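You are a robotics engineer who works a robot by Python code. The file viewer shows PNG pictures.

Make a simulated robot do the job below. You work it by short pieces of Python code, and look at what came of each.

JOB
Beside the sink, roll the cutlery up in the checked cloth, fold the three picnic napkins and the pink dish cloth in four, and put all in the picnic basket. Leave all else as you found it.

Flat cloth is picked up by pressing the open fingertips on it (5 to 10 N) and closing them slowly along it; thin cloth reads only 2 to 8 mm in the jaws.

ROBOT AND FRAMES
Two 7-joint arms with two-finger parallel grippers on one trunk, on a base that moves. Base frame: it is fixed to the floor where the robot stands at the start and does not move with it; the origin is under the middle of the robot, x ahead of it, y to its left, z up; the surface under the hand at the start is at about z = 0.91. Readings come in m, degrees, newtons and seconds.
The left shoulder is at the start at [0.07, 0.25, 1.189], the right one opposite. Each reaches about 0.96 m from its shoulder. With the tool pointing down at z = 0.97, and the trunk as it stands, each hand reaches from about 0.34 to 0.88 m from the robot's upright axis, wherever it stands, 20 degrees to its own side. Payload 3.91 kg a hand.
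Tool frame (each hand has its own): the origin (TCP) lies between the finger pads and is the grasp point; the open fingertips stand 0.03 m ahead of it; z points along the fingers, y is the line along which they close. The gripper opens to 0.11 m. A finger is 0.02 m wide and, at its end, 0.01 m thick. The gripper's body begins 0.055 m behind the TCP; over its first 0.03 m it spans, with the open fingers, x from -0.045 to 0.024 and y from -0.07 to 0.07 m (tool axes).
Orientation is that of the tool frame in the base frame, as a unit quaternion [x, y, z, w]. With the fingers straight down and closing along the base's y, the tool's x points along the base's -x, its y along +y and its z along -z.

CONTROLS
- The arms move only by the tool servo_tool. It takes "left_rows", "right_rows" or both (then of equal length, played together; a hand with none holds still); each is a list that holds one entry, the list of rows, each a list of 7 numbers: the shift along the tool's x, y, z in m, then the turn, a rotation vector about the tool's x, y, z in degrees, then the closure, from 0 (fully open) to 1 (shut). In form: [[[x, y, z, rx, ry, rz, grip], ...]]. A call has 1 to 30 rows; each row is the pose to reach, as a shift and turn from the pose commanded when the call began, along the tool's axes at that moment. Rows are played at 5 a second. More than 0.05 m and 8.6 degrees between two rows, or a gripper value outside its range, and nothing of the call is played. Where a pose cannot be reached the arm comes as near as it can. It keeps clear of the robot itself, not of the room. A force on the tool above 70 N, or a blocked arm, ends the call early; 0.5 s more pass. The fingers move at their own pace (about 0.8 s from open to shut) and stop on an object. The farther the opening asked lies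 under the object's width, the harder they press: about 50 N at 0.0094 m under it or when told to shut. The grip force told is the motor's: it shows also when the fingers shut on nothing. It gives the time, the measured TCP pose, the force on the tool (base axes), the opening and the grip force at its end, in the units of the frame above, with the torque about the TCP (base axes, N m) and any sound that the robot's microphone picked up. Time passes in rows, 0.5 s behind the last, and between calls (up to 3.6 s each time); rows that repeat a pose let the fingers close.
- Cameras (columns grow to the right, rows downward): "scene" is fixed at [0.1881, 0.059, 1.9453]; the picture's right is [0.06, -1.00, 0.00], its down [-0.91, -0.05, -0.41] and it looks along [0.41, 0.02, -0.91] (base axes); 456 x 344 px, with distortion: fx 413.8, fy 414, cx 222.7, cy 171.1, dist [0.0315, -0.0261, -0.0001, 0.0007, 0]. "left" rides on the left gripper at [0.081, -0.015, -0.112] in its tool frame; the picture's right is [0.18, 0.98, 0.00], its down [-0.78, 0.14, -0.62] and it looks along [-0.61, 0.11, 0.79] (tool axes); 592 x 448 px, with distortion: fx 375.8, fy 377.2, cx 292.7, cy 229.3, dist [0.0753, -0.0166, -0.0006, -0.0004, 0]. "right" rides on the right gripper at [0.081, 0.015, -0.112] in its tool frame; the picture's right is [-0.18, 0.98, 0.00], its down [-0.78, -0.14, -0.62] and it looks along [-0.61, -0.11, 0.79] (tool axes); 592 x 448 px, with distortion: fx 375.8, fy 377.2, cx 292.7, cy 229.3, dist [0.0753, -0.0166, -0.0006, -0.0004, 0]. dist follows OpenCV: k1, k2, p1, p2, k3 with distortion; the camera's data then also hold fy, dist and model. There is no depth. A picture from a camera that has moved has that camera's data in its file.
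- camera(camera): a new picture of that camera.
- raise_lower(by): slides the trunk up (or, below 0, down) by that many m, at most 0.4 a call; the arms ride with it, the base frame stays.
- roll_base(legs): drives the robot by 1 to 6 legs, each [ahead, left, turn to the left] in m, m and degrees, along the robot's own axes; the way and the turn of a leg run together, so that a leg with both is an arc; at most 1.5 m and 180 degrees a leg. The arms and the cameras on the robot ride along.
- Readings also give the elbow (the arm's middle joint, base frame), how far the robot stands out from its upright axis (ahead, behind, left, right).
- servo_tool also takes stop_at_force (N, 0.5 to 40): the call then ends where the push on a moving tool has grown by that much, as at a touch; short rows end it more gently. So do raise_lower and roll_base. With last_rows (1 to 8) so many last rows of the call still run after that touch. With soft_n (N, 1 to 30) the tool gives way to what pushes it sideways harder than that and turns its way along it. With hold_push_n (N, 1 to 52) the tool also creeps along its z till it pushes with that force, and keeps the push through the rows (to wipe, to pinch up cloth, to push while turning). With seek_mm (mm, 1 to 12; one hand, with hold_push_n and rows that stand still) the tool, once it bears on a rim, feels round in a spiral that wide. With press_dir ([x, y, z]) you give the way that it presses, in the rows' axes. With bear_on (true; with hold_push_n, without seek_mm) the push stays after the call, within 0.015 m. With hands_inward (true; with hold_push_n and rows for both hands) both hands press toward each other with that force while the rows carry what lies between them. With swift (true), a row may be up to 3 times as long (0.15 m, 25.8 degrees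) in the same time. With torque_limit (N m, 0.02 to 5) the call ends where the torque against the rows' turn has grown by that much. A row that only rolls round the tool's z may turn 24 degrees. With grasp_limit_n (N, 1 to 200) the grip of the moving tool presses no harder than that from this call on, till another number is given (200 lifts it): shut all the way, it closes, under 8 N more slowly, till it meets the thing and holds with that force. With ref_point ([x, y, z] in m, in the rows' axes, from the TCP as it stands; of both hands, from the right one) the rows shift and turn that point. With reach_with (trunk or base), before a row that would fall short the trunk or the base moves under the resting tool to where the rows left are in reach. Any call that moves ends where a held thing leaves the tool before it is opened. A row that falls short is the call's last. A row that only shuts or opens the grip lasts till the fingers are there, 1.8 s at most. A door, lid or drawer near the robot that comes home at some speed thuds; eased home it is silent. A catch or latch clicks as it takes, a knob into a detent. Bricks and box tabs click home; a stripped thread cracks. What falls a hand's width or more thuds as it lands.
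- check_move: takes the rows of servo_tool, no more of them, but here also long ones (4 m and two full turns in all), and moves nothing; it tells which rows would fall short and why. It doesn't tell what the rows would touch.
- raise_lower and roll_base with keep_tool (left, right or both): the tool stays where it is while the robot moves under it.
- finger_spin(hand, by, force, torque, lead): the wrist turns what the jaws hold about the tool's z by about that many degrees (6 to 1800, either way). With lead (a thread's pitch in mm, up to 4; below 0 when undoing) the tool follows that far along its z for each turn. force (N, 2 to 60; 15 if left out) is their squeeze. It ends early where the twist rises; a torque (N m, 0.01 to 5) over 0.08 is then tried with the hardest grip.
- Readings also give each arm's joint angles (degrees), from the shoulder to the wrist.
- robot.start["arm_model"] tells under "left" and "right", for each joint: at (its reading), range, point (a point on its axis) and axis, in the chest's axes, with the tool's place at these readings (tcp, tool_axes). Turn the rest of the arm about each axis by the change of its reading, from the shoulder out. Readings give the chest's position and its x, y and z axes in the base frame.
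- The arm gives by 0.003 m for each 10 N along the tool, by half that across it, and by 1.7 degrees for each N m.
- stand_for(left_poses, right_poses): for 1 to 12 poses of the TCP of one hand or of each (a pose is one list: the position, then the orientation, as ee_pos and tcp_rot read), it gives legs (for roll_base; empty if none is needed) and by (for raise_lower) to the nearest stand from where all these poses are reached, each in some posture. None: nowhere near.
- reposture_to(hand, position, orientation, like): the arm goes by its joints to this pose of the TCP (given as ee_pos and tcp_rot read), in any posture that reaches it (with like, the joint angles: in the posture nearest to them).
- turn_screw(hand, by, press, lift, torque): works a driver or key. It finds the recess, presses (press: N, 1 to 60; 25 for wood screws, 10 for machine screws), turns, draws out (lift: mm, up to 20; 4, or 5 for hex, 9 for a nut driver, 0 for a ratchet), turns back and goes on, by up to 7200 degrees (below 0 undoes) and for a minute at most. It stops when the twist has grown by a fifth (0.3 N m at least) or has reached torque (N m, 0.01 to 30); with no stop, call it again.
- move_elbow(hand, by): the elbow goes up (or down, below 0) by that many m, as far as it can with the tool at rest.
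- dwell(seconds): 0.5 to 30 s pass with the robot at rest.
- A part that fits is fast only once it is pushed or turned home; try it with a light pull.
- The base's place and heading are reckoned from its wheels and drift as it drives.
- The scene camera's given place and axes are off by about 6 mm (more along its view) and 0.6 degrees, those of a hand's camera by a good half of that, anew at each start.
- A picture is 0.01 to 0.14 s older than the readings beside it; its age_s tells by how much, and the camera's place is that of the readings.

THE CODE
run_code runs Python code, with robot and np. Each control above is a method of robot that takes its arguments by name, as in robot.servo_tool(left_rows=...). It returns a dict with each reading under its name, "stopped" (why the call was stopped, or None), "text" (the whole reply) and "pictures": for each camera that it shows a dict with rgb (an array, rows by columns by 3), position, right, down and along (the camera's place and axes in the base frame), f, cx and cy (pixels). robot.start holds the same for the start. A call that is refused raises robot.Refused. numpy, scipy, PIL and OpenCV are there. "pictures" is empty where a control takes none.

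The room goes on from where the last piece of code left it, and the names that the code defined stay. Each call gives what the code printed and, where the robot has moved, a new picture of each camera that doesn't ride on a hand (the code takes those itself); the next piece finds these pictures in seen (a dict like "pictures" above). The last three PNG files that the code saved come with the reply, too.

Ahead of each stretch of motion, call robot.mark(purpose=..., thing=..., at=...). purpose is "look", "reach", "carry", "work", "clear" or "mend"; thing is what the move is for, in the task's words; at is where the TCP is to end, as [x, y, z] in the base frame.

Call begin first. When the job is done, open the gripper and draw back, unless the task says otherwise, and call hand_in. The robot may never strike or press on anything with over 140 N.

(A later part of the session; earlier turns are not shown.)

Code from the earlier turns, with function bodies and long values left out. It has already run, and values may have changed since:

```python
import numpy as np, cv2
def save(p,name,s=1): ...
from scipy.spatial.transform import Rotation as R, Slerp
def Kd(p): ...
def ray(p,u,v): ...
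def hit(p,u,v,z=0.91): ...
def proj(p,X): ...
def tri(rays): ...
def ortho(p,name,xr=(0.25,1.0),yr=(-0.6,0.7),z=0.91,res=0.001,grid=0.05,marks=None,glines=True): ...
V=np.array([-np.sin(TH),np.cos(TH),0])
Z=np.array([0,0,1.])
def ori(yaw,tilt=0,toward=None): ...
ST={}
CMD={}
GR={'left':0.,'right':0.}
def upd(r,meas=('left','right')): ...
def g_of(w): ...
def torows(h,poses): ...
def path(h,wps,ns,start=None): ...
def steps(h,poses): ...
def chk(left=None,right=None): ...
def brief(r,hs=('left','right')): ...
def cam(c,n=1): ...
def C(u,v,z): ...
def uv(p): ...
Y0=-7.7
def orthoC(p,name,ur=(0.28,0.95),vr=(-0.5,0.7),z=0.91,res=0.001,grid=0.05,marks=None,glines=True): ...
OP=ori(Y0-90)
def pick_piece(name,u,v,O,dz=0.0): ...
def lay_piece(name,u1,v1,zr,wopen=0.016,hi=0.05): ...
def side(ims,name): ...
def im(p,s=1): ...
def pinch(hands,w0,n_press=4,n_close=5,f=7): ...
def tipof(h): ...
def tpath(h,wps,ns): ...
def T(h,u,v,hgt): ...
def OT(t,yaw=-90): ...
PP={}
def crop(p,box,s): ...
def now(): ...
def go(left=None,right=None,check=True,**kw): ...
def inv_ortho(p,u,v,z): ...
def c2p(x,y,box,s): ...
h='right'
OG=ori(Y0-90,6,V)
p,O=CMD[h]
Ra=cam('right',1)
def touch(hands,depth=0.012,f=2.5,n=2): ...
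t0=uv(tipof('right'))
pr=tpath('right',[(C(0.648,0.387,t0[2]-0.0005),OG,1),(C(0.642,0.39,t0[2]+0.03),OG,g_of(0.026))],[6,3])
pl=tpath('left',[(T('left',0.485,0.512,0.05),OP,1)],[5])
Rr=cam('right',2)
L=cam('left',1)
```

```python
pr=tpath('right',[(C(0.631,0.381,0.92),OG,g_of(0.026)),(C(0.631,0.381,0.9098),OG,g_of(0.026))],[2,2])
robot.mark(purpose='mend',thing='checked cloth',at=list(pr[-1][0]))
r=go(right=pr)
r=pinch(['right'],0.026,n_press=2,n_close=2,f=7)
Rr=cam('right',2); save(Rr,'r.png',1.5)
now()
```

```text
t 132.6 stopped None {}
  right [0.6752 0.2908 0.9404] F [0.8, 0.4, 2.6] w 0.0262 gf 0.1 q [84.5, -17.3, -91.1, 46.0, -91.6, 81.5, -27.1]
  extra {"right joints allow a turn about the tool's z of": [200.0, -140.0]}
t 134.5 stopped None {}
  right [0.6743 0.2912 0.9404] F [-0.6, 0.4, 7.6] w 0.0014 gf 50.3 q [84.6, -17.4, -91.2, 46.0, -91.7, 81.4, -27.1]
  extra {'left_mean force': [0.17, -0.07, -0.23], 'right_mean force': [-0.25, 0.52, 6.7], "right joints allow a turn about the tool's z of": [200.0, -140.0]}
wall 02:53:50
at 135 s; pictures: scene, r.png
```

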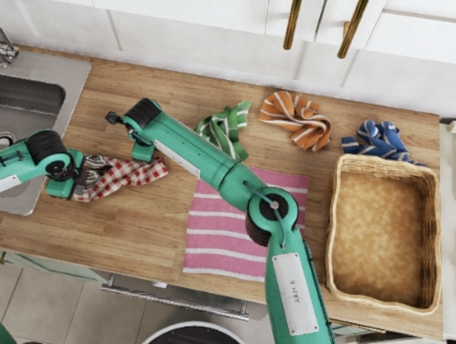

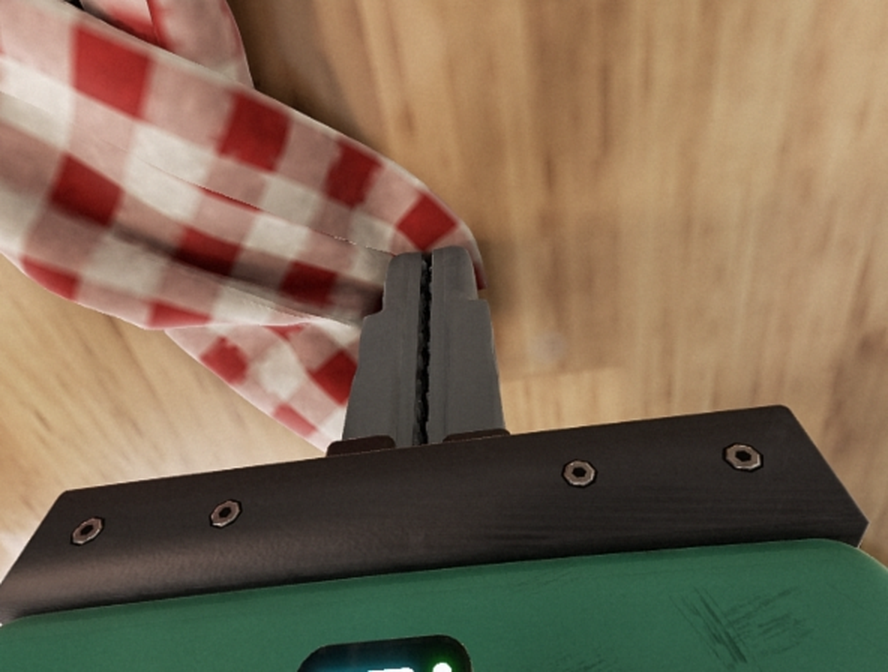

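```python
pr=tpath('right',[(T('right',0.622,0.375,0.04),OG,1),(T('right',0.56,0.34,0.115),ori(Y0-90,3,V),1),(T('right',0.49,0.32,0.15),OP,1)],[3,5,5])
pl=tpath('left',[(T('left',0.485,0.52,0.075),OP,1),(T('left',0.485,0.55,0.125),OP,1),(T('left',0.485,0.562,0.15),OP,1)],[3,5,5])
robot.mark(purpose='mend',thing='checked cloth',at=list(pl[-1][0]))
r=go(left=pl,right=pr)
Rr=cam('right',2); L=cam('left',2)
side([im(L),im(Rr)],'lr.png')
Sx=cam('scene',3); crop(Sx,(20,100,200,240),6).save('s.png')
now()
```

```text
t 137.7 stopped None {}
  left [0.5555 0.4908 1.0898] F [-0.1, -4.5, -0.5] w 0.0016 gf 49.7 q [115.5, 74.5, -105.1, 114.5, 100.2, -95.8, -50.3]
  right [0.529  0.2506 1.0859] F [1.2, 4.5, -0.3] w 0.0014 gf 50.1 q [97.0, -4.1, -84.8, 84.7, -83.5, 94.5, -0.4]
  extra {"left joints allow a turn about the tool's z of": [120.0, -220.0], "right joints allow a turn about the tool's z of": [190.0, -170.0]}
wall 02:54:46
at 138 s; pictures: scene, lr.png, s.png
```

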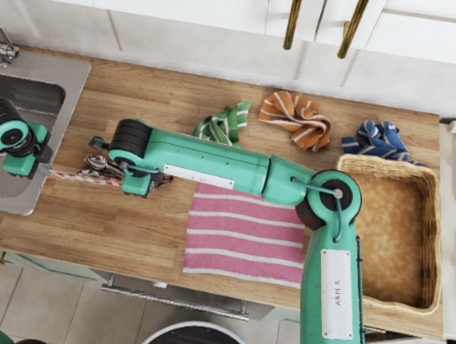

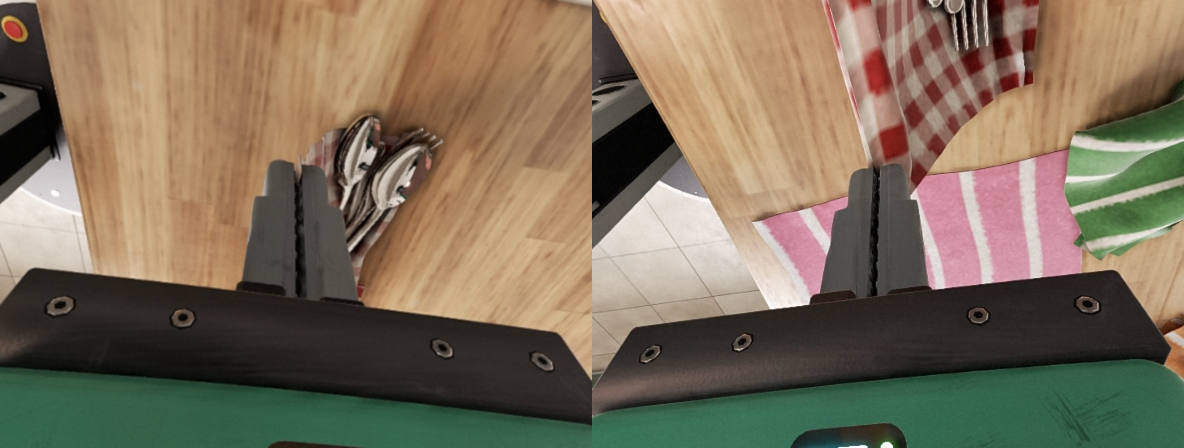

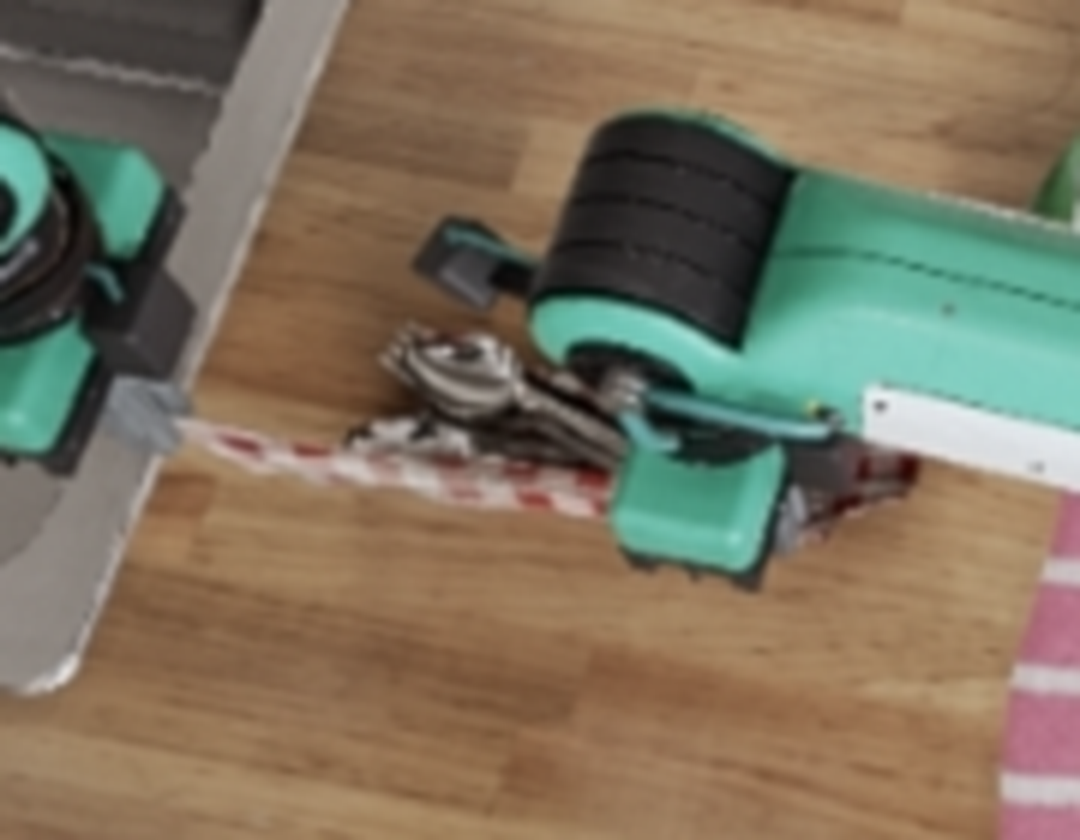

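```python
for h,v in (('left',0.555),('right',0.317)):
    PP[h]=tpath(h,[(T(h,0.535,v,0.19),OT(14),1),(T(h,0.575,v-0.006,0.235),OT(26),1),(T(h,0.595,v-0.01,0.268),OT(33),1)],[4,6,6])
robot.mark(purpose='mend',thing='checked cloth',at=list(PP['left'][-1][0]))
r=go(**PP)
Rr=cam('right',2); L=cam('left',2)
side([im(L),im(Rr)],'lr.png')
Sx=cam('scene',3); crop(Sx,(20,80,200,220),6).save('s.png')
now()
```

```text
t 141.5 stopped None {}
  left [0.6473 0.462  1.2025] F [0.0, -3.4, -0.1] w 0.0016 gf 49.7 q [120.5, 71.2, -98.5, 112.6, 85.0, -80.4, -48.0]
  right [0.6158 0.2249 1.1981] F [0.6, 2.9, -0.2] w 0.0014 gf 50.1 q [110.9, -2.2, -87.9, 84.9, -102.3, 91.0, -3.0]
  extra {"left joints allow a turn about the tool's z of": [120.0, -220.0], "right joints allow a turn about the tool's z of": [180.0, -170.0]}
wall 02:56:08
at 142 s; pictures: scene, lr.png, s.png
```

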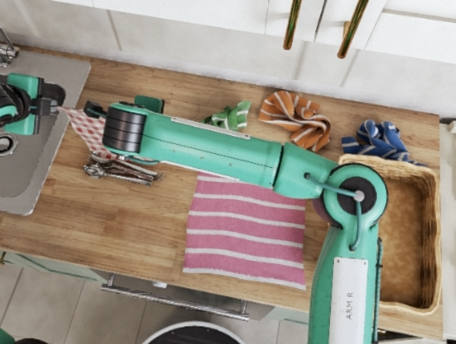

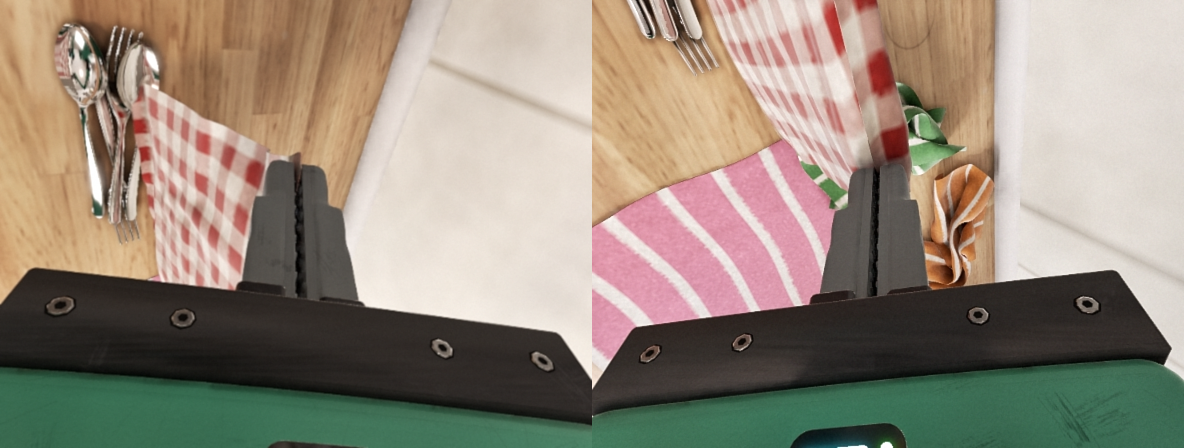

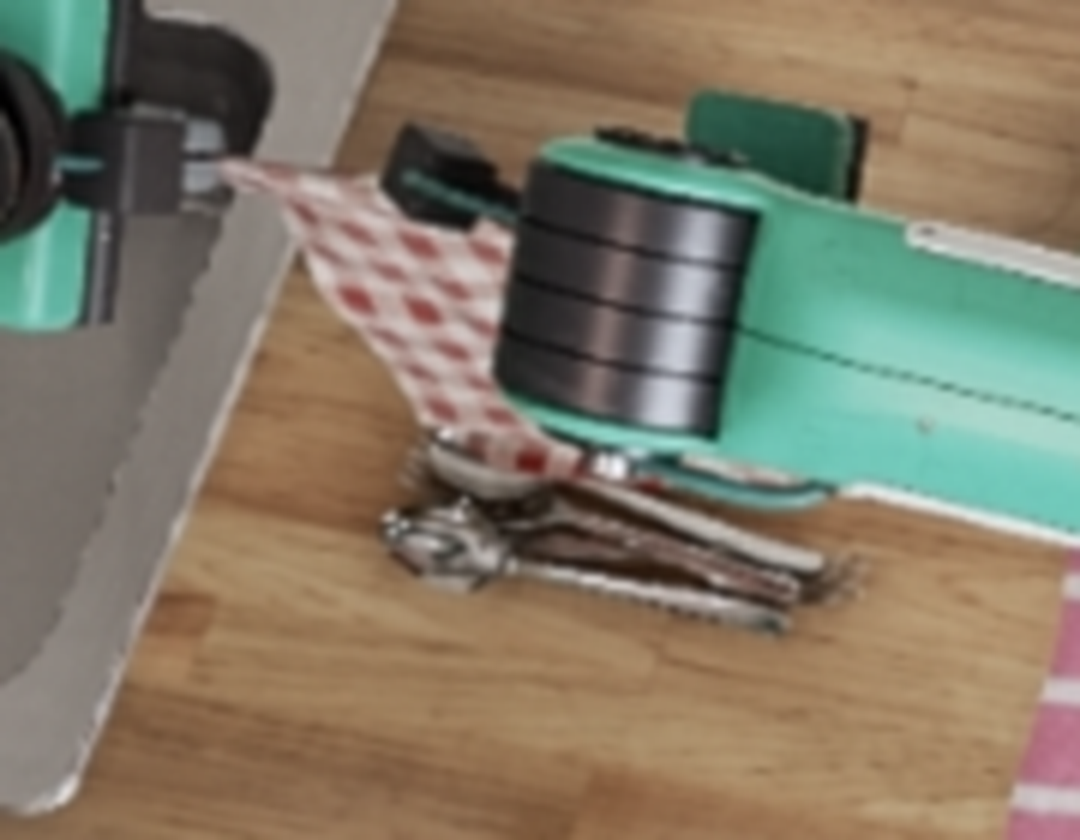

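```python
Rr=cam('right',5); L=cam('left',5)
side([crop(L,(40,10,340,300),2.6),crop(Rr,(30,0,330,230),2.6)],'lr.png')
orthoC(L,'ol.png',ur=(0.48,0.70),vr=(0.28,0.60),z=0.92,res=0.0004,grid=0.02)
for q in [(145,85),(137,118),(160,280)]: print(q,[np.round(uv(hit(L,*q,z=z)),3) for z in (0.915,0.93,0.945,0.96)])
```

```text
(145, 85) [array([0.609, 0.486, 0.915]), array([0.605, 0.491, 0.93 ]), array([0.601, 0.497, 0.945]), array([0.597, 0.503, 0.96 ])]
(137, 118) [array([0.599, 0.454, 0.915]), array([0.596, 0.461, 0.93 ]), array([0.592, 0.468, 0.945]), array([0.588, 0.475, 0.96 ])]
(160, 280) [array([0.613, 0.218, 0.915]), array([0.609, 0.235, 0.93 ]), array([0.605, 0.251, 0.945]), array([0.6  , 0.267, 0.96 ])]
at 142 s; pictures: lr.png, ol.png
```

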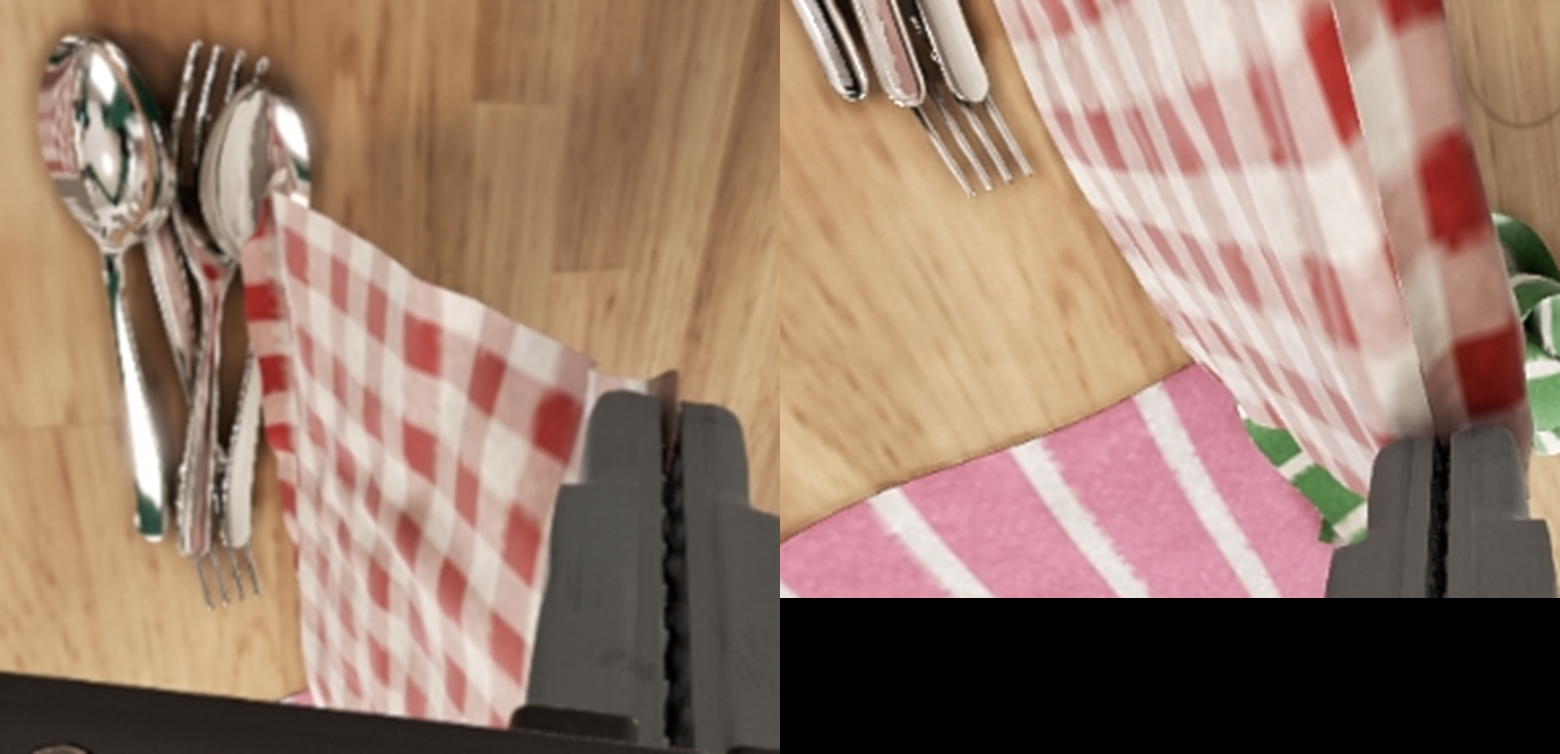

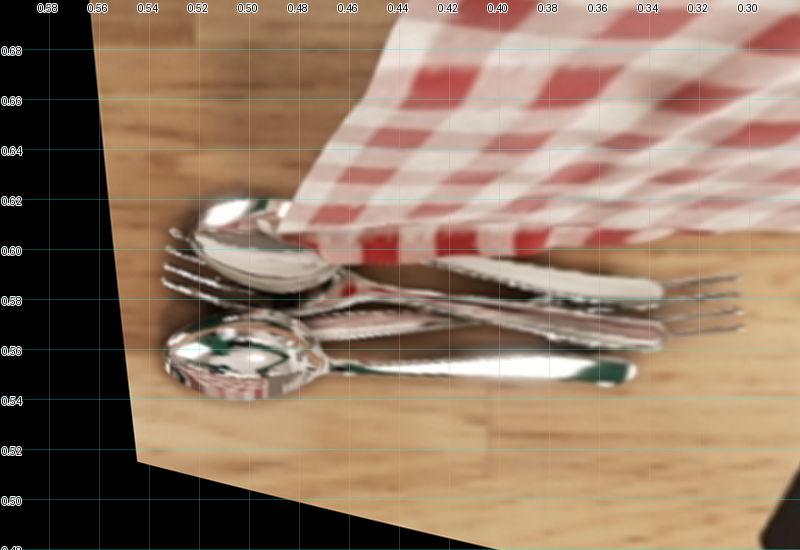

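```python
for h,v in (('left',0.548),('right',0.310)):
    PP[h]=tpath(h,[(T(h,0.58,v,0.29),OT(30),1),(T(h,0.535,v,0.275),OT(22),1),(T(h,0.49,v,0.225),OT(12),1),(T(h,0.39,v,0.125),OT(-6),1),(T(h,0.31,v,0.05),OT(-20),1),(T(h,0.272,v,0.012),OT(-26),1)],[2,3,4,7,6,4])
c=chk(**PP)
robot.mark(purpose='mend',thing='checked cloth',at=list(PP['left'][-1][0]))
r=go(**PP)
Rr=cam('right',2); L=cam('left',2)
side([im(L),im(Rr)],'lr.png')
orthoC(cam('scene',3),'o.png',ur=(0.25,0.7),vr=(0.22,0.66),z=0.915,res=0.0006)
now()
```

```text
left 26 rows, max step 0.020 m 2.7 deg
right 26 rows, max step 0.020 m 2.7 deg
every row is in reach
t 148.3 stopped None {}
  left [0.3564 0.5052 0.9496] F [0.1, -1.1, -0.4] w 0.0016 gf 50.3 q [102.3, 88.1, -115.6, 134.0, 99.8, -98.2, -43.3]
  right [0.3255 0.2691 0.944 ] F [0.3, 1.2, -0.5] w 0.0012 gf 49.6 q [78.2, -4.2, -91.7, 103.0, -76.9, 83.9, 16.4]
  extra {"left joints allow a turn about the tool's z of": [120.0, -210.0], "right joints allow a turn about the tool's z of": [190.0, -190.0]}
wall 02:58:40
at 148 s; pictures: scene, lr.png, o.png
```

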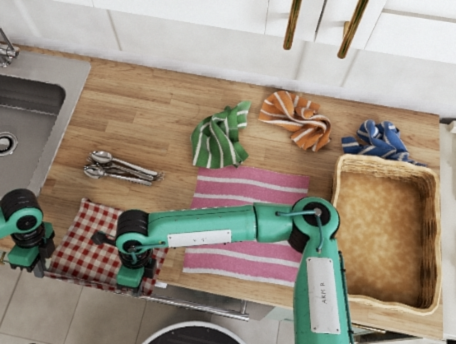

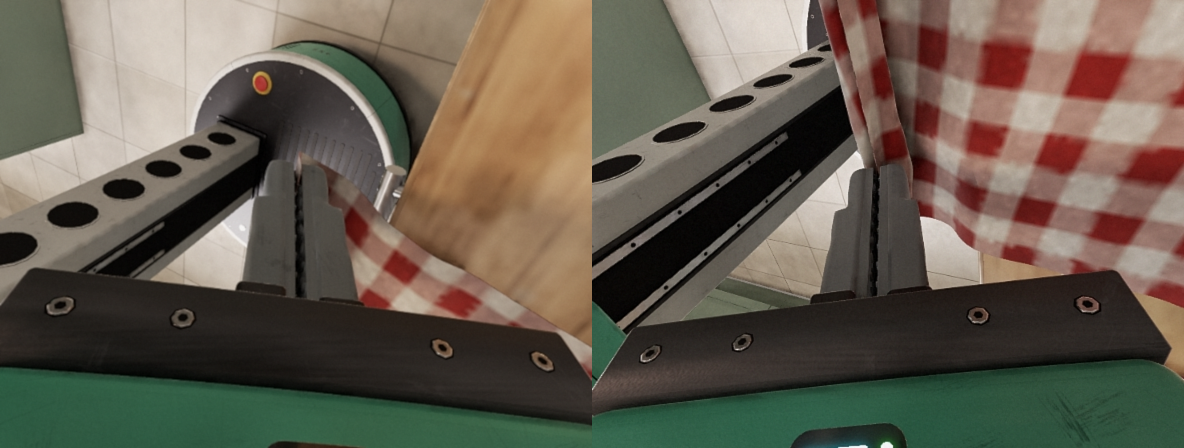

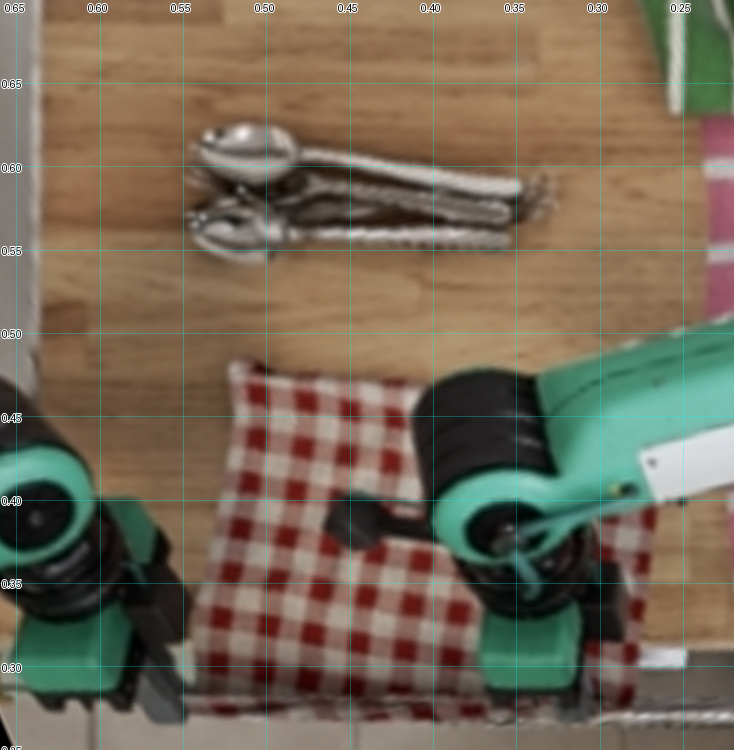

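```python
h='left'; v=0.56
pl=tpath(h,[(T(h,0.31,0.553,0.12),OT(-22),1),(T(h,0.30,v,0.285),OT(-20),1),(T(h,0.298,v,0.235),OT(-19),1),(T(h,0.35,v,0.185),OT(-12),1),(T(h,0.45,v,0.088),OT(0),1),(T(h,0.505,v,0.03),OT(4),1),(T(h,0.525,v,0.006),OT(4),1)],[4,6,3,3,6,4,3])
h='right'; v=0.324
pr=tpath(h,[(T(h,0.31,0.316,0.105),OT(-22),1),(T(h,0.30,v,0.257),OT(-20),1),(T(h,0.298,v,0.207),OT(-19),1),(T(h,0.335,v,0.17),OT(-12),1),(T(h,0.427,v,0.083),OT(0),1),(T(h,0.478,v,0.03),OT(4),1),(T(h,0.497,v,0.006),OT(4),1)],[4,6,3,3,6,4,3])
c=chk(left=pl,right=pr)
robot.mark(purpose='mend',thing='checked cloth',at=list(pl[-1][0]))
r=go(left=pl,right=pr)
Rr=cam('right',2); L=cam('left',2)
side([im(L),im(Rr)],'lr.png')
orthoC(cam('scene',3),'o.png',ur=(0.25,0.7),vr=(0.22,0.66),z=0.915,res=0.0006)
now()
```

```text
left 29 rows, max step 0.036 m 2.3 deg
right 29 rows, max step 0.033 m 2.3 deg
left hand would fall short: row 8, 9, 10, 11, 12, 13 (row 8: joint 1, 3, 6 at its end (1 is at the shoulder); short by 0.018 m and 0.0 degrees; another posture of the arm reaches the last pose; with reach_with the robot looks for a place from which the rows are in reach)
Traceback (most recent call last):
  File "code45", line 8, in <module>
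    r=go(left=pl,right=pr)
  File "code26", line 10, in go
    if 'every row is in reach' not in c['text']: raise RuntimeError('NOT MOVED: '+c['text'])
                                                 ^^^^^^^^^^^^^^^^^^^^^^^^^^^^^^^^^^^^^^^^^^^
RuntimeError: NOT MOVED: left hand would fall short: row 8, 9, 10, 11, 12, 13 (row 8: joint 1, 3, 6 at its end (1 is at the shoulder); short by 0.018 m and 0.0 degrees; another posture of the arm reaches the last pose; with reach_with the robot looks for a place from which the rows are in reach)
at 148 s; pictures: scene
```

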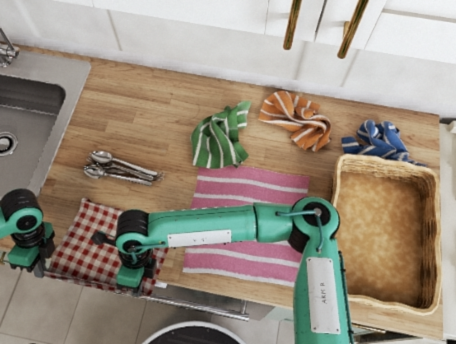

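```python
def ok(left=None,right=None):
    if left and right:
        while len(left)<len(right): left=left+[left[-1]]
        while len(right)<len(left): right=right+[right[-1]]
    k={h+'_rows':[torows(h,p)] for h,p in (('left',left),('right',right)) if p}
    t=robot.check_move(**k)['text']; return ('every row is in reach' in t), t
for tt in (-10,-5,0,5):
    h='left'; v=0.56
    pl=tpath(h,[(T(h,0.31,0.553,0.12),OT(-16),1),(T(h,0.30,v,0.285),OT(tt),1),(T(h,0.298,v,0.235),OT(tt),1),(T(h,0.35,v,0.185),OT(tt/2),1),(T(h,0.45,v,0.088),OT(0),1),(T(h,0.505,v,0.03),OT(4),1),(T(h,0.525,v,0.006),OT(4),1)],[4,6,3,3,6,4,3])
    h='right'; v=0.324
    pr=tpath(h,[(T(h,0.31,0.316,0.105),OT(-16),1),(T(h,0.30,v,0.257),OT(tt),1),(T(h,0.298,v,0.207),OT(tt),1),(T(h,0.335,v,0.17),OT(tt/2),1),(T(h,0.427,v,0.083),OT(0),1),(T(h,0.478,v,0.03),OT(4),1),(T(h,0.497,v,0.006),OT(4),1)],[4,6,3,3,6,4,3])
    g,t=ok(pl,pr); print(tt,t)
    if g: break
if g:
    robot.mark(purpose='mend',thing='checked cloth',at=list(pl[-1][0]))
    r=go(left=pl,right=pr)
    Rr=cam('right',2); L=cam('left',2)
    side([im(L),im(Rr)],'lr.png')
    orthoC(cam('scene',3),'o.png',ur=(0.25,0.7),vr=(0.22,0.66),z=0.915,res=0.0006)
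now()
```

```text
-10 left hand would fall short: row 8, 9, 10, 11, 12, 13 (row 8: joint 1, 6 at its end (1 is at the shoulder); short by 0.025 m and 1.0 degrees; another posture of the arm reaches the last pose; with reach_with the robot looks for a place from which the rows are in reach)
-5 left hand would fall short: row 8, 9, 10, 11, 12, 13, 14 (row 8: joint 1, 6 at its end (1 is at the shoulder); short by 0.028 m and 2.0 degrees; another posture of the arm reaches the last pose; with reach_with the robot looks for a place from which the rows are in reach)
0 left hand would fall short: row 8, 9, 10, 11, 12, 13 (row 8: joint 1, 6 at its end (1 is at the shoulder); short by 0.031 m and 3.0 degrees; another posture of the arm reaches the last pose; with reach_with the robot looks for a place from which the rows are in reach)
5 every row is in reach
t 157.5 stopped None {}
  left [0.5931 0.4853 0.9454] F [0.2, -0.6, 0.1] w 0.0016 gf 49.9 q [-45.7, 122.8, 22.8, 111.2, 100.7, -54.1, -51.6]
  right [0.5358 0.2544 0.9413] F [-0.1, 0.3, 0.4] w 0.0012 gf 49.8 q [90.7, -5.4, -99.3, 85.7, -92.7, 80.3, 1.6]
  extra {"left joints allow a turn about the tool's z of": [120.0, -240.0], "right joints allow a turn about the tool's z of": [170.0, -170.0]}
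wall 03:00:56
at 157 s; pictures: scene, lr.png, o.png
```

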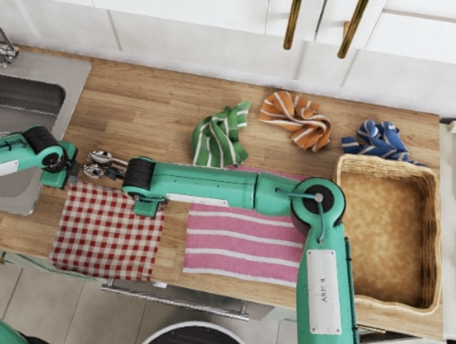

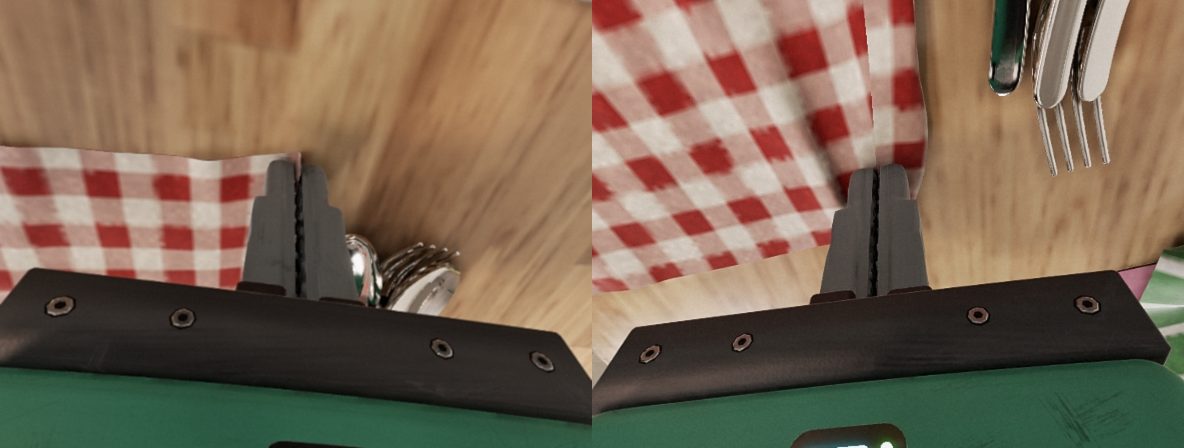

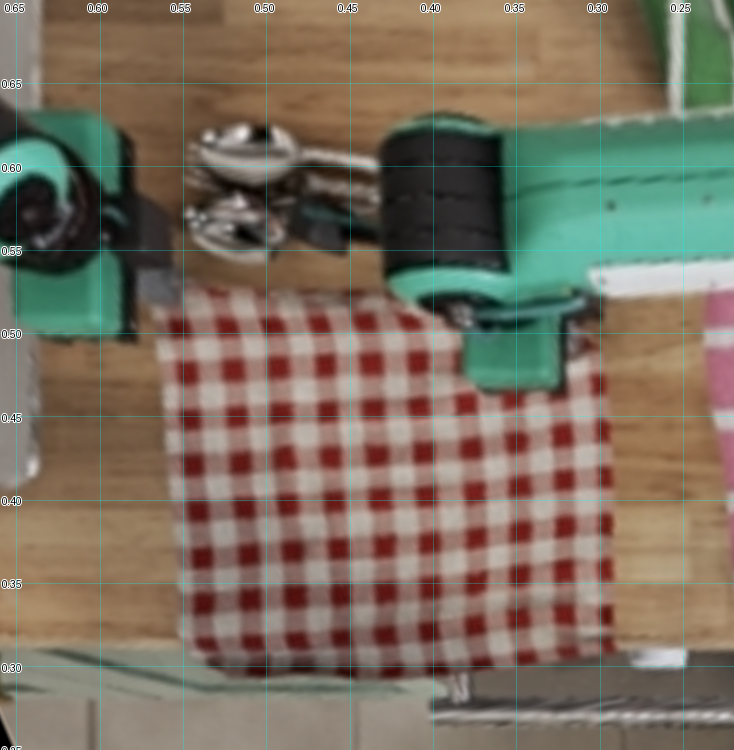

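```python
print(ST['left_elbow'])
h='left'
pl=tpath(h,[(T(h,0.525,0.56,0.004),OT(4),g_of(0.018)),(T(h,0.527,0.56,0.035),OT(3),g_of(0.02)),(T(h,0.56,0.51,0.07),OP,g_of(0.022)),(T(h,0.595,0.445,0.06),OP,g_of(0.022))],[2,2,3,3])
h='right'
pr=tpath(h,[(T(h,0.497,0.324,0.005),OT(4),g_of(0.022)),(T(h,0.50,0.32,0.04),OT(3),g_of(0.025)),(T(h,0.50,0.24,0.10),ori(Y0-70),g_of(0.03)),(T(h,0.50,0.17,0.12),ori(Y0-50),g_of(0.036))],[2,2,3,3])
print(ok(pl,pr))
for tgt in [(0.61,0.44,0.0),(0.42,0.44,0.0),(0.62,0.53,0.0),(0.41,-0.05,0.0)]:
    print(tgt,ok(pl+tpath('left',[(T('left',*tgt),OP,0.7)],[1]))[1])
```

```text
[0.3382, 0.6911, 1.334]
(True, 'every row is in reach')
(0.61, 0.44, 0.0) every row is in reach
(0.42, 0.44, 0.0) every row is in reach
(0.62, 0.53, 0.0) every row is in reach
(0.41, -0.05, 0.0) left hand would fall short: row 11 (row 11: the arm would meet the other arm; short by 0.461 m and 0.0 degrees; the last pose is in reach with the trunk moved by 0.05 m; with reach_with the robot looks for a place from which the rows are in reach)
at 157 s; pictures: scene
```

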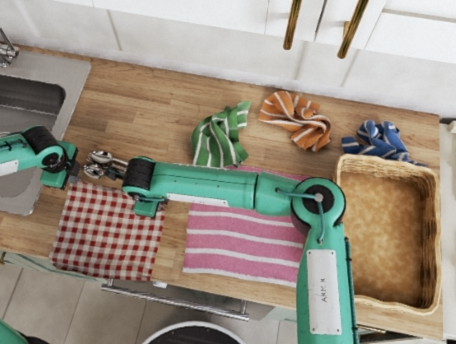

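```python
robot.mark(purpose='clear',thing='checked cloth',at=list(pl[-1][0]))
r=go(left=pl,right=pr)
L=cam('left',3); save(L,'l.png',1.6)
orthoC(L,'ol.png',ur=(0.48,0.66),vr=(0.30,0.56),z=0.924,res=0.0003,grid=0.02)
orthoC(cam('scene',3),'o.png',ur=(0.25,0.7),vr=(0.22,0.66),z=0.915,res=0.0006)
now()
```

```text
t 165.1 stopped None {}
  left [0.6493 0.3614 0.9995] F [0.5, -0.4, -0.1] w 0.0214 gf 0.0 q [-52.6, 141.0, 35.5, 100.6, 116.3, -59.7, -49.2]
  right [0.5192 0.1007 1.0544] F [0.1, -0.4, -0.2] w 0.0372 gf 0.0 q [97.4, 17.0, -90.0, 103.5, -82.9, 90.3, -43.5]
  extra {"left joints allow a turn about the tool's z of": [120.0, -220.0], "right joints allow a turn about the tool's z of": [220.0, -120.0]}
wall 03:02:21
at 165 s; pictures: scene, l.png, ol.png, o.png
```

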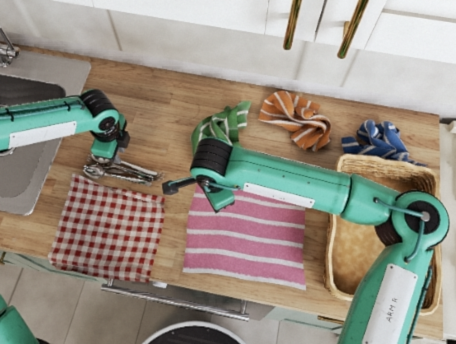

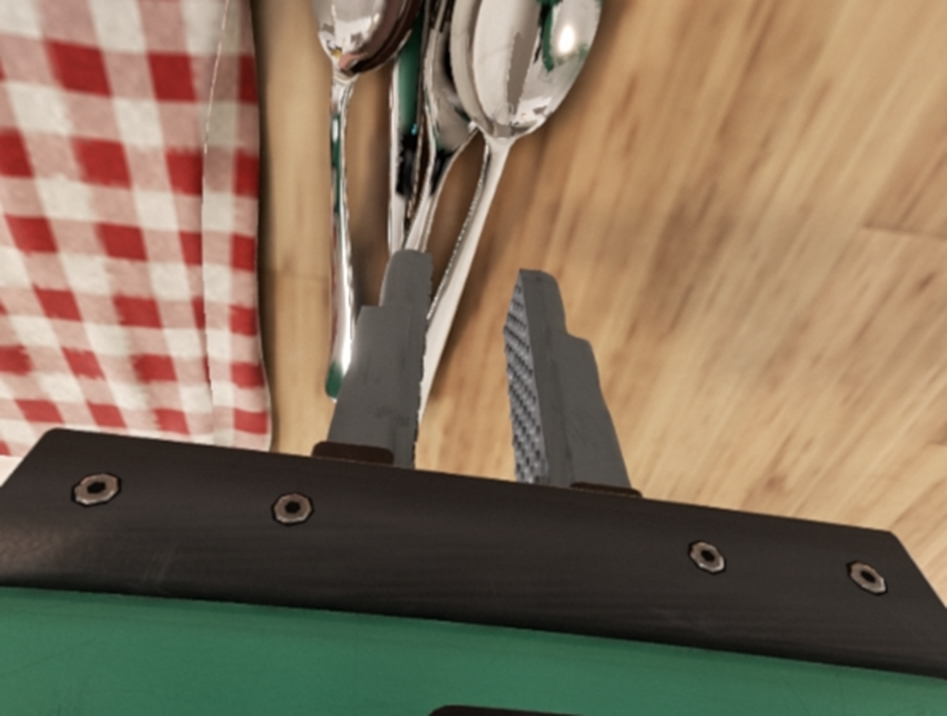

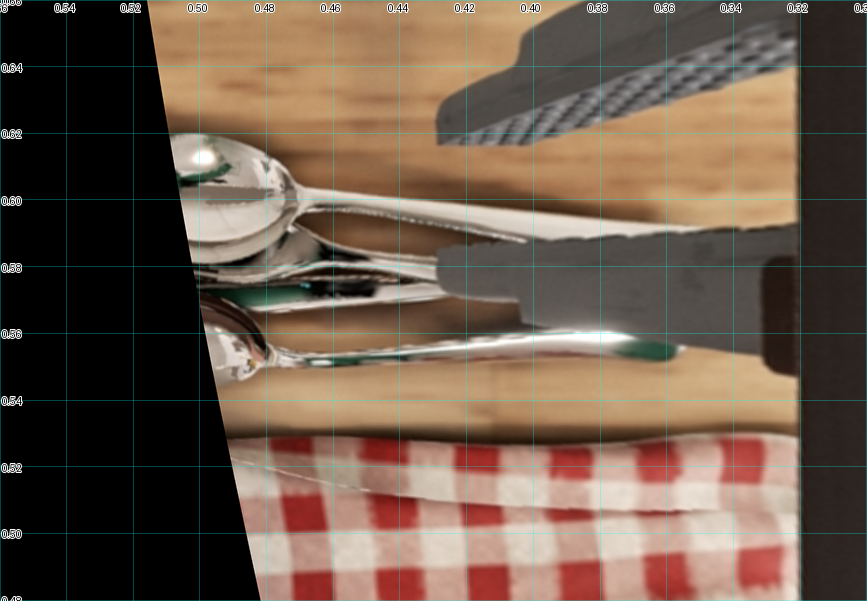

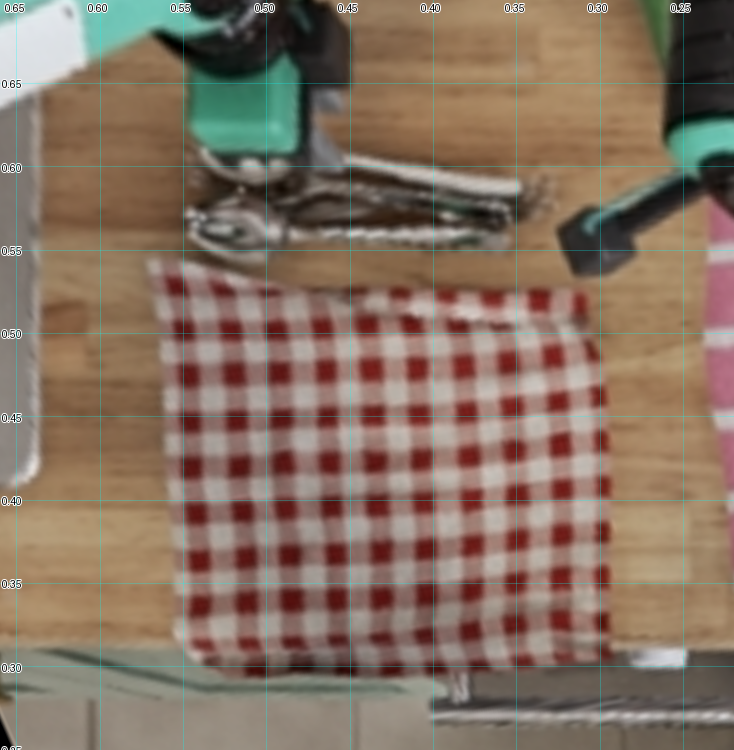

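```python
ZT=0.9125
Ob=ori(Y0-90-6)
robot.mark(purpose='mend',thing='spoon',at=list(T('left',0.5995,0.452,0.04)))
pl=tpath('left',[(T('left',0.5995,0.452,0.035),Ob,g_of(0.016))],[3])
r=go(left=pl)
La=cam('left',2)
r=go(left=tpath('left',[(T('left',0.5995,0.452,0.008),Ob,g_of(0.016))],[5]),stop_at_force=2.5)
print(uv(tipof('left')))
Lb=cam('left',2)
p,O=CMD['left']
r=go(left=[(p,O,1.0)]*2)
Lc=cam('left',2)
side([crop(x,(150,0,450,300),1.6) for x in (La,Lb,Lc)],'l.png')
now()
```

```text
t 166.4 stopped None {}
  left [0.6553 0.3684 0.9745] F [0.7, -0.5, 0.0] w 0.0154 gf 0.0 q [-55.9, 140.5, 35.9, 99.1, 114.7, -58.4, -56.1]
  extra {"left joints allow a turn about the tool's z of": [120.0, -230.0]}
t 168.0 stopped stopped in row 5 (left hand): the force on the tool changed by as much as was asked; the commanded pose now lies on the row's line, as far along as the tool got {}
  left [0.6553 0.368  0.9577] F [0.0, 0.3, 1.5] w 0.0154 gf 0.1 q [-57.7, 140.9, 35.6, 98.8, 113.8, -56.9, -55.6]
  extra {"left joints allow a turn about the tool's z of": [120.0, -230.0], 'stopped in row 5 (left hand)': "the force on the tool changed by as much as was asked; the commanded pose now lies on the row's line, as far along as the tool got"}
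[0.59987286 0.4524376  0.92770078]
t 168.7 stopped None {}
  left [0.6554 0.3677 0.9578] F [0.6, 0.2, 0.8] w 0.005 gf 50.3 q [-57.5, 140.8, 35.5, 99.1, 113.4, -56.4, -55.3]
  extra {'left_mean force': [0.41, 0.07, 0.98], 'right_mean force': [0.22, -0.05, 0.1], "left joints allow a turn about the tool's z of": [120.0, -230.0]}
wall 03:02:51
at 169 s; pictures: scene, l.png
```

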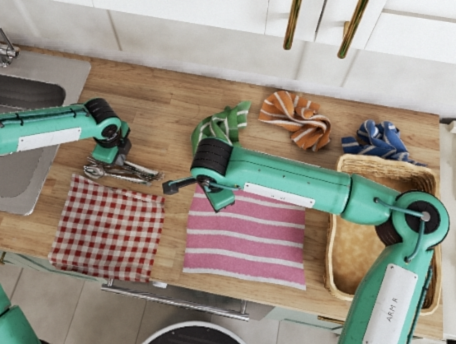

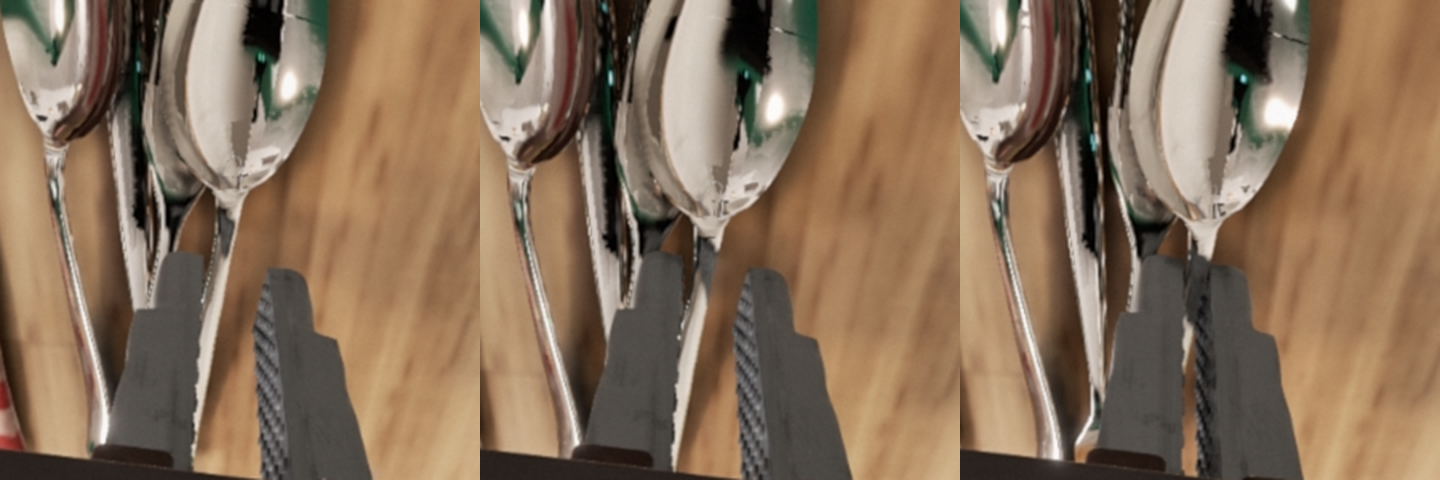

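```python
def lay2(name,u1,v1,hgt,O1,wopen=0.016,hi=0.055,nrot=0,purpose='mend'):
    t0=uv(tipof('left')); O0=CMD['left'][1]; h='left'
    Om=Slerp([0,1],R.concatenate([O0,O1]))(0.5)
    n=max(3,nrot)
    robot.mark(purpose=purpose,thing=name,at=list(T(h,u1,v1,hgt+0.03)))
    ps=tpath(h,[(C(t0[0]-0.004,t0[1],t0[2]+0.028),O0,1),(T(h,(t0[0]+u1)/2,(t0[1]+v1)/2,hi+0.012),Om,1),(T(h,u1+0.004,v1,hgt+0.024),O1,1),(T(h,u1,v1,hgt),O1,1),(T(h,u1,v1,hgt),O1,1),(T(h,u1,v1,hgt),O1,g_of(wopen))],[2,n,n,3,1,1])
    return go(left=ps)
def hover2(name,u,v,O,w=0.016,hgt=0.04,purpose='mend',n=3):
    t0=uv(tipof('left')); O0=CMD['left'][1]; h='left'
    Om=Slerp([0,1],R.concatenate([O0,O]))(0.5)
    robot.mark(purpose=purpose,thing=name,at=list(T(h,u,v,hgt+0.03)))
    ps=tpath(h,[(C(t0[0]+0.002,t0[1],t0[2]+0.026),O0,GR[h]),(T(h,(t0[0]+u)/2,(t0[1]+v)/2,0.066),Om,g_of(w)),(T(h,u,v,hgt),O,g_of(w))],[2,n,n])
    return go(left=ps)
r=lay2('spoon',0.428,0.44,0.014,OP)
La=cam('left',2)
r=hover2('spoon',0.555,0.456,OP,hgt=0.045)
L=cam('left',3)
side([im(La),im(L)],'lr.png')
orthoC(L,'ol.png',ur=(0.48,0.66),vr=(0.30,0.56),z=0.924,res=0.0003,grid=0.02)
orthoC(cam('scene',3),'o.png',ur=(0.25,0.7),vr=(0.22,0.66),z=0.915,res=0.0006)
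now()
```

```text
t 171.6 stopped None {}
  left [0.4829 0.3785 0.9558] F [0.4, -0.5, -0.1] w 0.016 gf 0.1 q [-43.9, 132.1, 24.8, 130.6, 97.3, -51.2, -26.6]
  extra {'left_mean force': [0.46, -0.37, -0.32], 'right_mean force': [0.28, -0.06, 0.0], "left joints allow a turn about the tool's z of": [140.0, -200.0]}
t 173.8 stopped None {}
  left [0.6101 0.3775 0.9871] F [0.4, -0.2, -0.2] w 0.016 gf 0.1 q [-49.9, 136.9, 32.7, 108.3, 112.0, -57.4, -45.4]
  extra {"left joints allow a turn about the tool's z of": [130.0, -220.0]}
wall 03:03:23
at 174 s; pictures: scene, lr.png, ol.png, o.png
```

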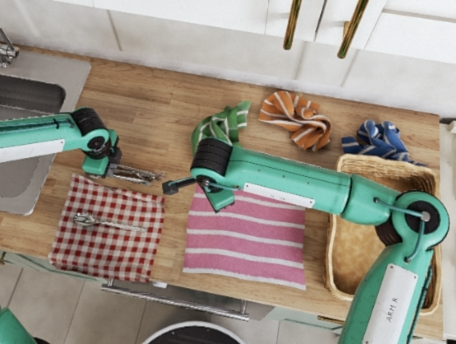

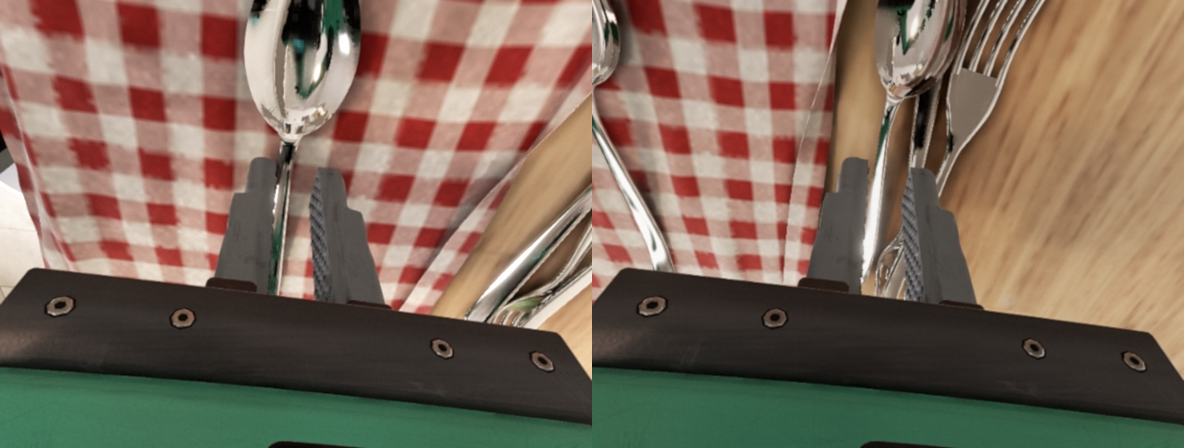

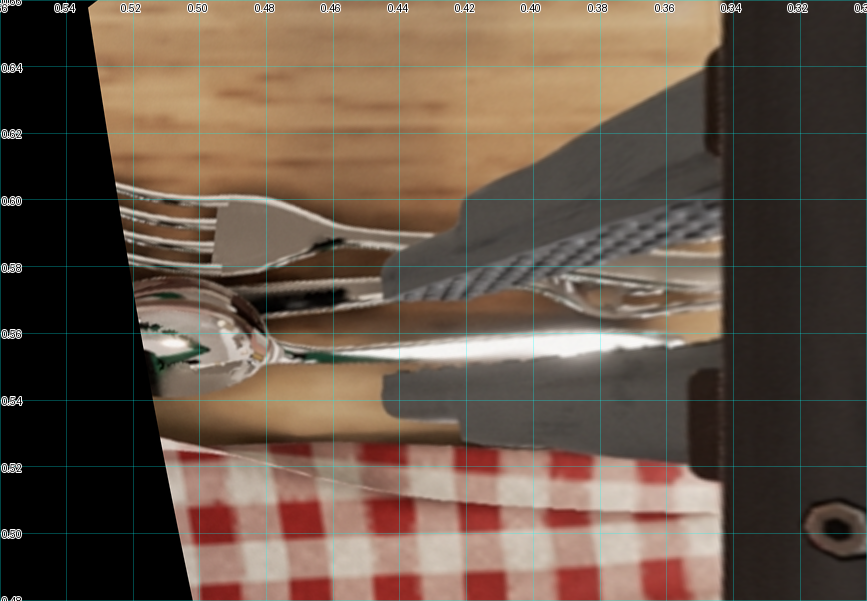

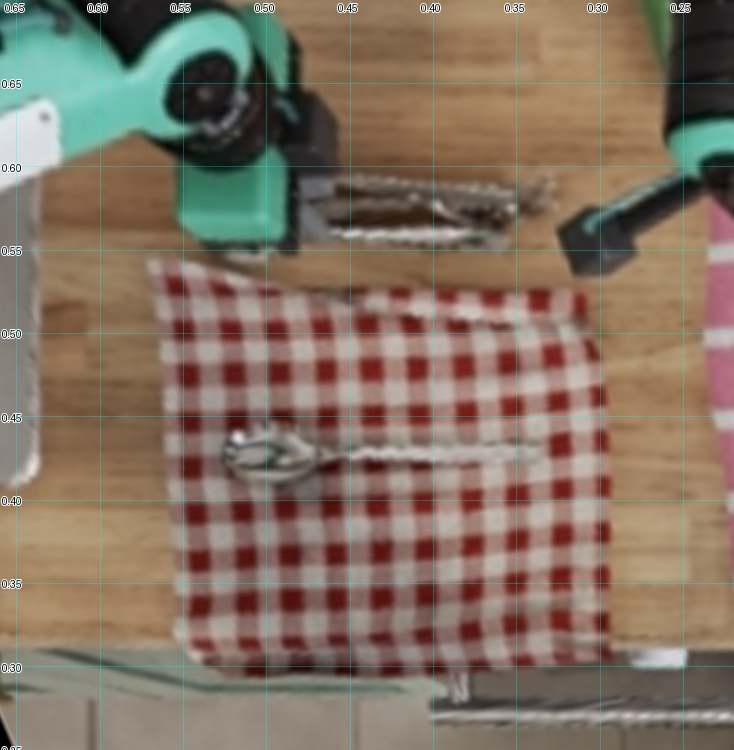

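```python
Oa=ori(Y0-90+1.5)
robot.mark(purpose='mend',thing='spoon',at=list(T('left',0.551,0.456,0.04)))
r=go(left=tpath('left',[(T('left',0.5505,0.456,0.028),Oa,g_of(0.016)),(T('left',0.5505,0.456,0.009),Oa,g_of(0.016))],[2,4]),stop_at_force=2.5)
print(uv(tipof('left')))
Lb=cam('left',2)
p,O=CMD['left']
r=go(left=[(p,O,1.0)]*2,grasp_limit_n=20)
Lc=cam('left',2)
side([crop(x,(150,0,450,300),1.6) for x in (Lb,Lc)],'l.png')
now()
```

```text
t 175.7 stopped None {}
  left [0.6059 0.3777 0.9513] F [0.5, -0.4, -0.3] w 0.016 gf 0.0 q [-53.2, 137.8, 31.2, 108.9, 108.8, -53.3, -41.8]
  extra {"left joints allow a turn about the tool's z of": [130.0, -220.0]}
[0.5505 0.456  0.9215]
t 177.4 stopped None {}
  left [0.6061 0.3779 0.9511] F [0.3, -0.3, 0.3] w 0.0058 gf 20.9 q [-53.4, 137.7, 31.4, 108.7, 109.1, -53.4, -42.2]
  extra {'left_mean force': [0.57, -0.34, 0.05], 'right_mean force': [0.48, -0.21, 0.04], "left joints allow a turn about the tool's z of": [130.0, -220.0]}
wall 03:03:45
at 177 s; pictures: scene, l.png
```

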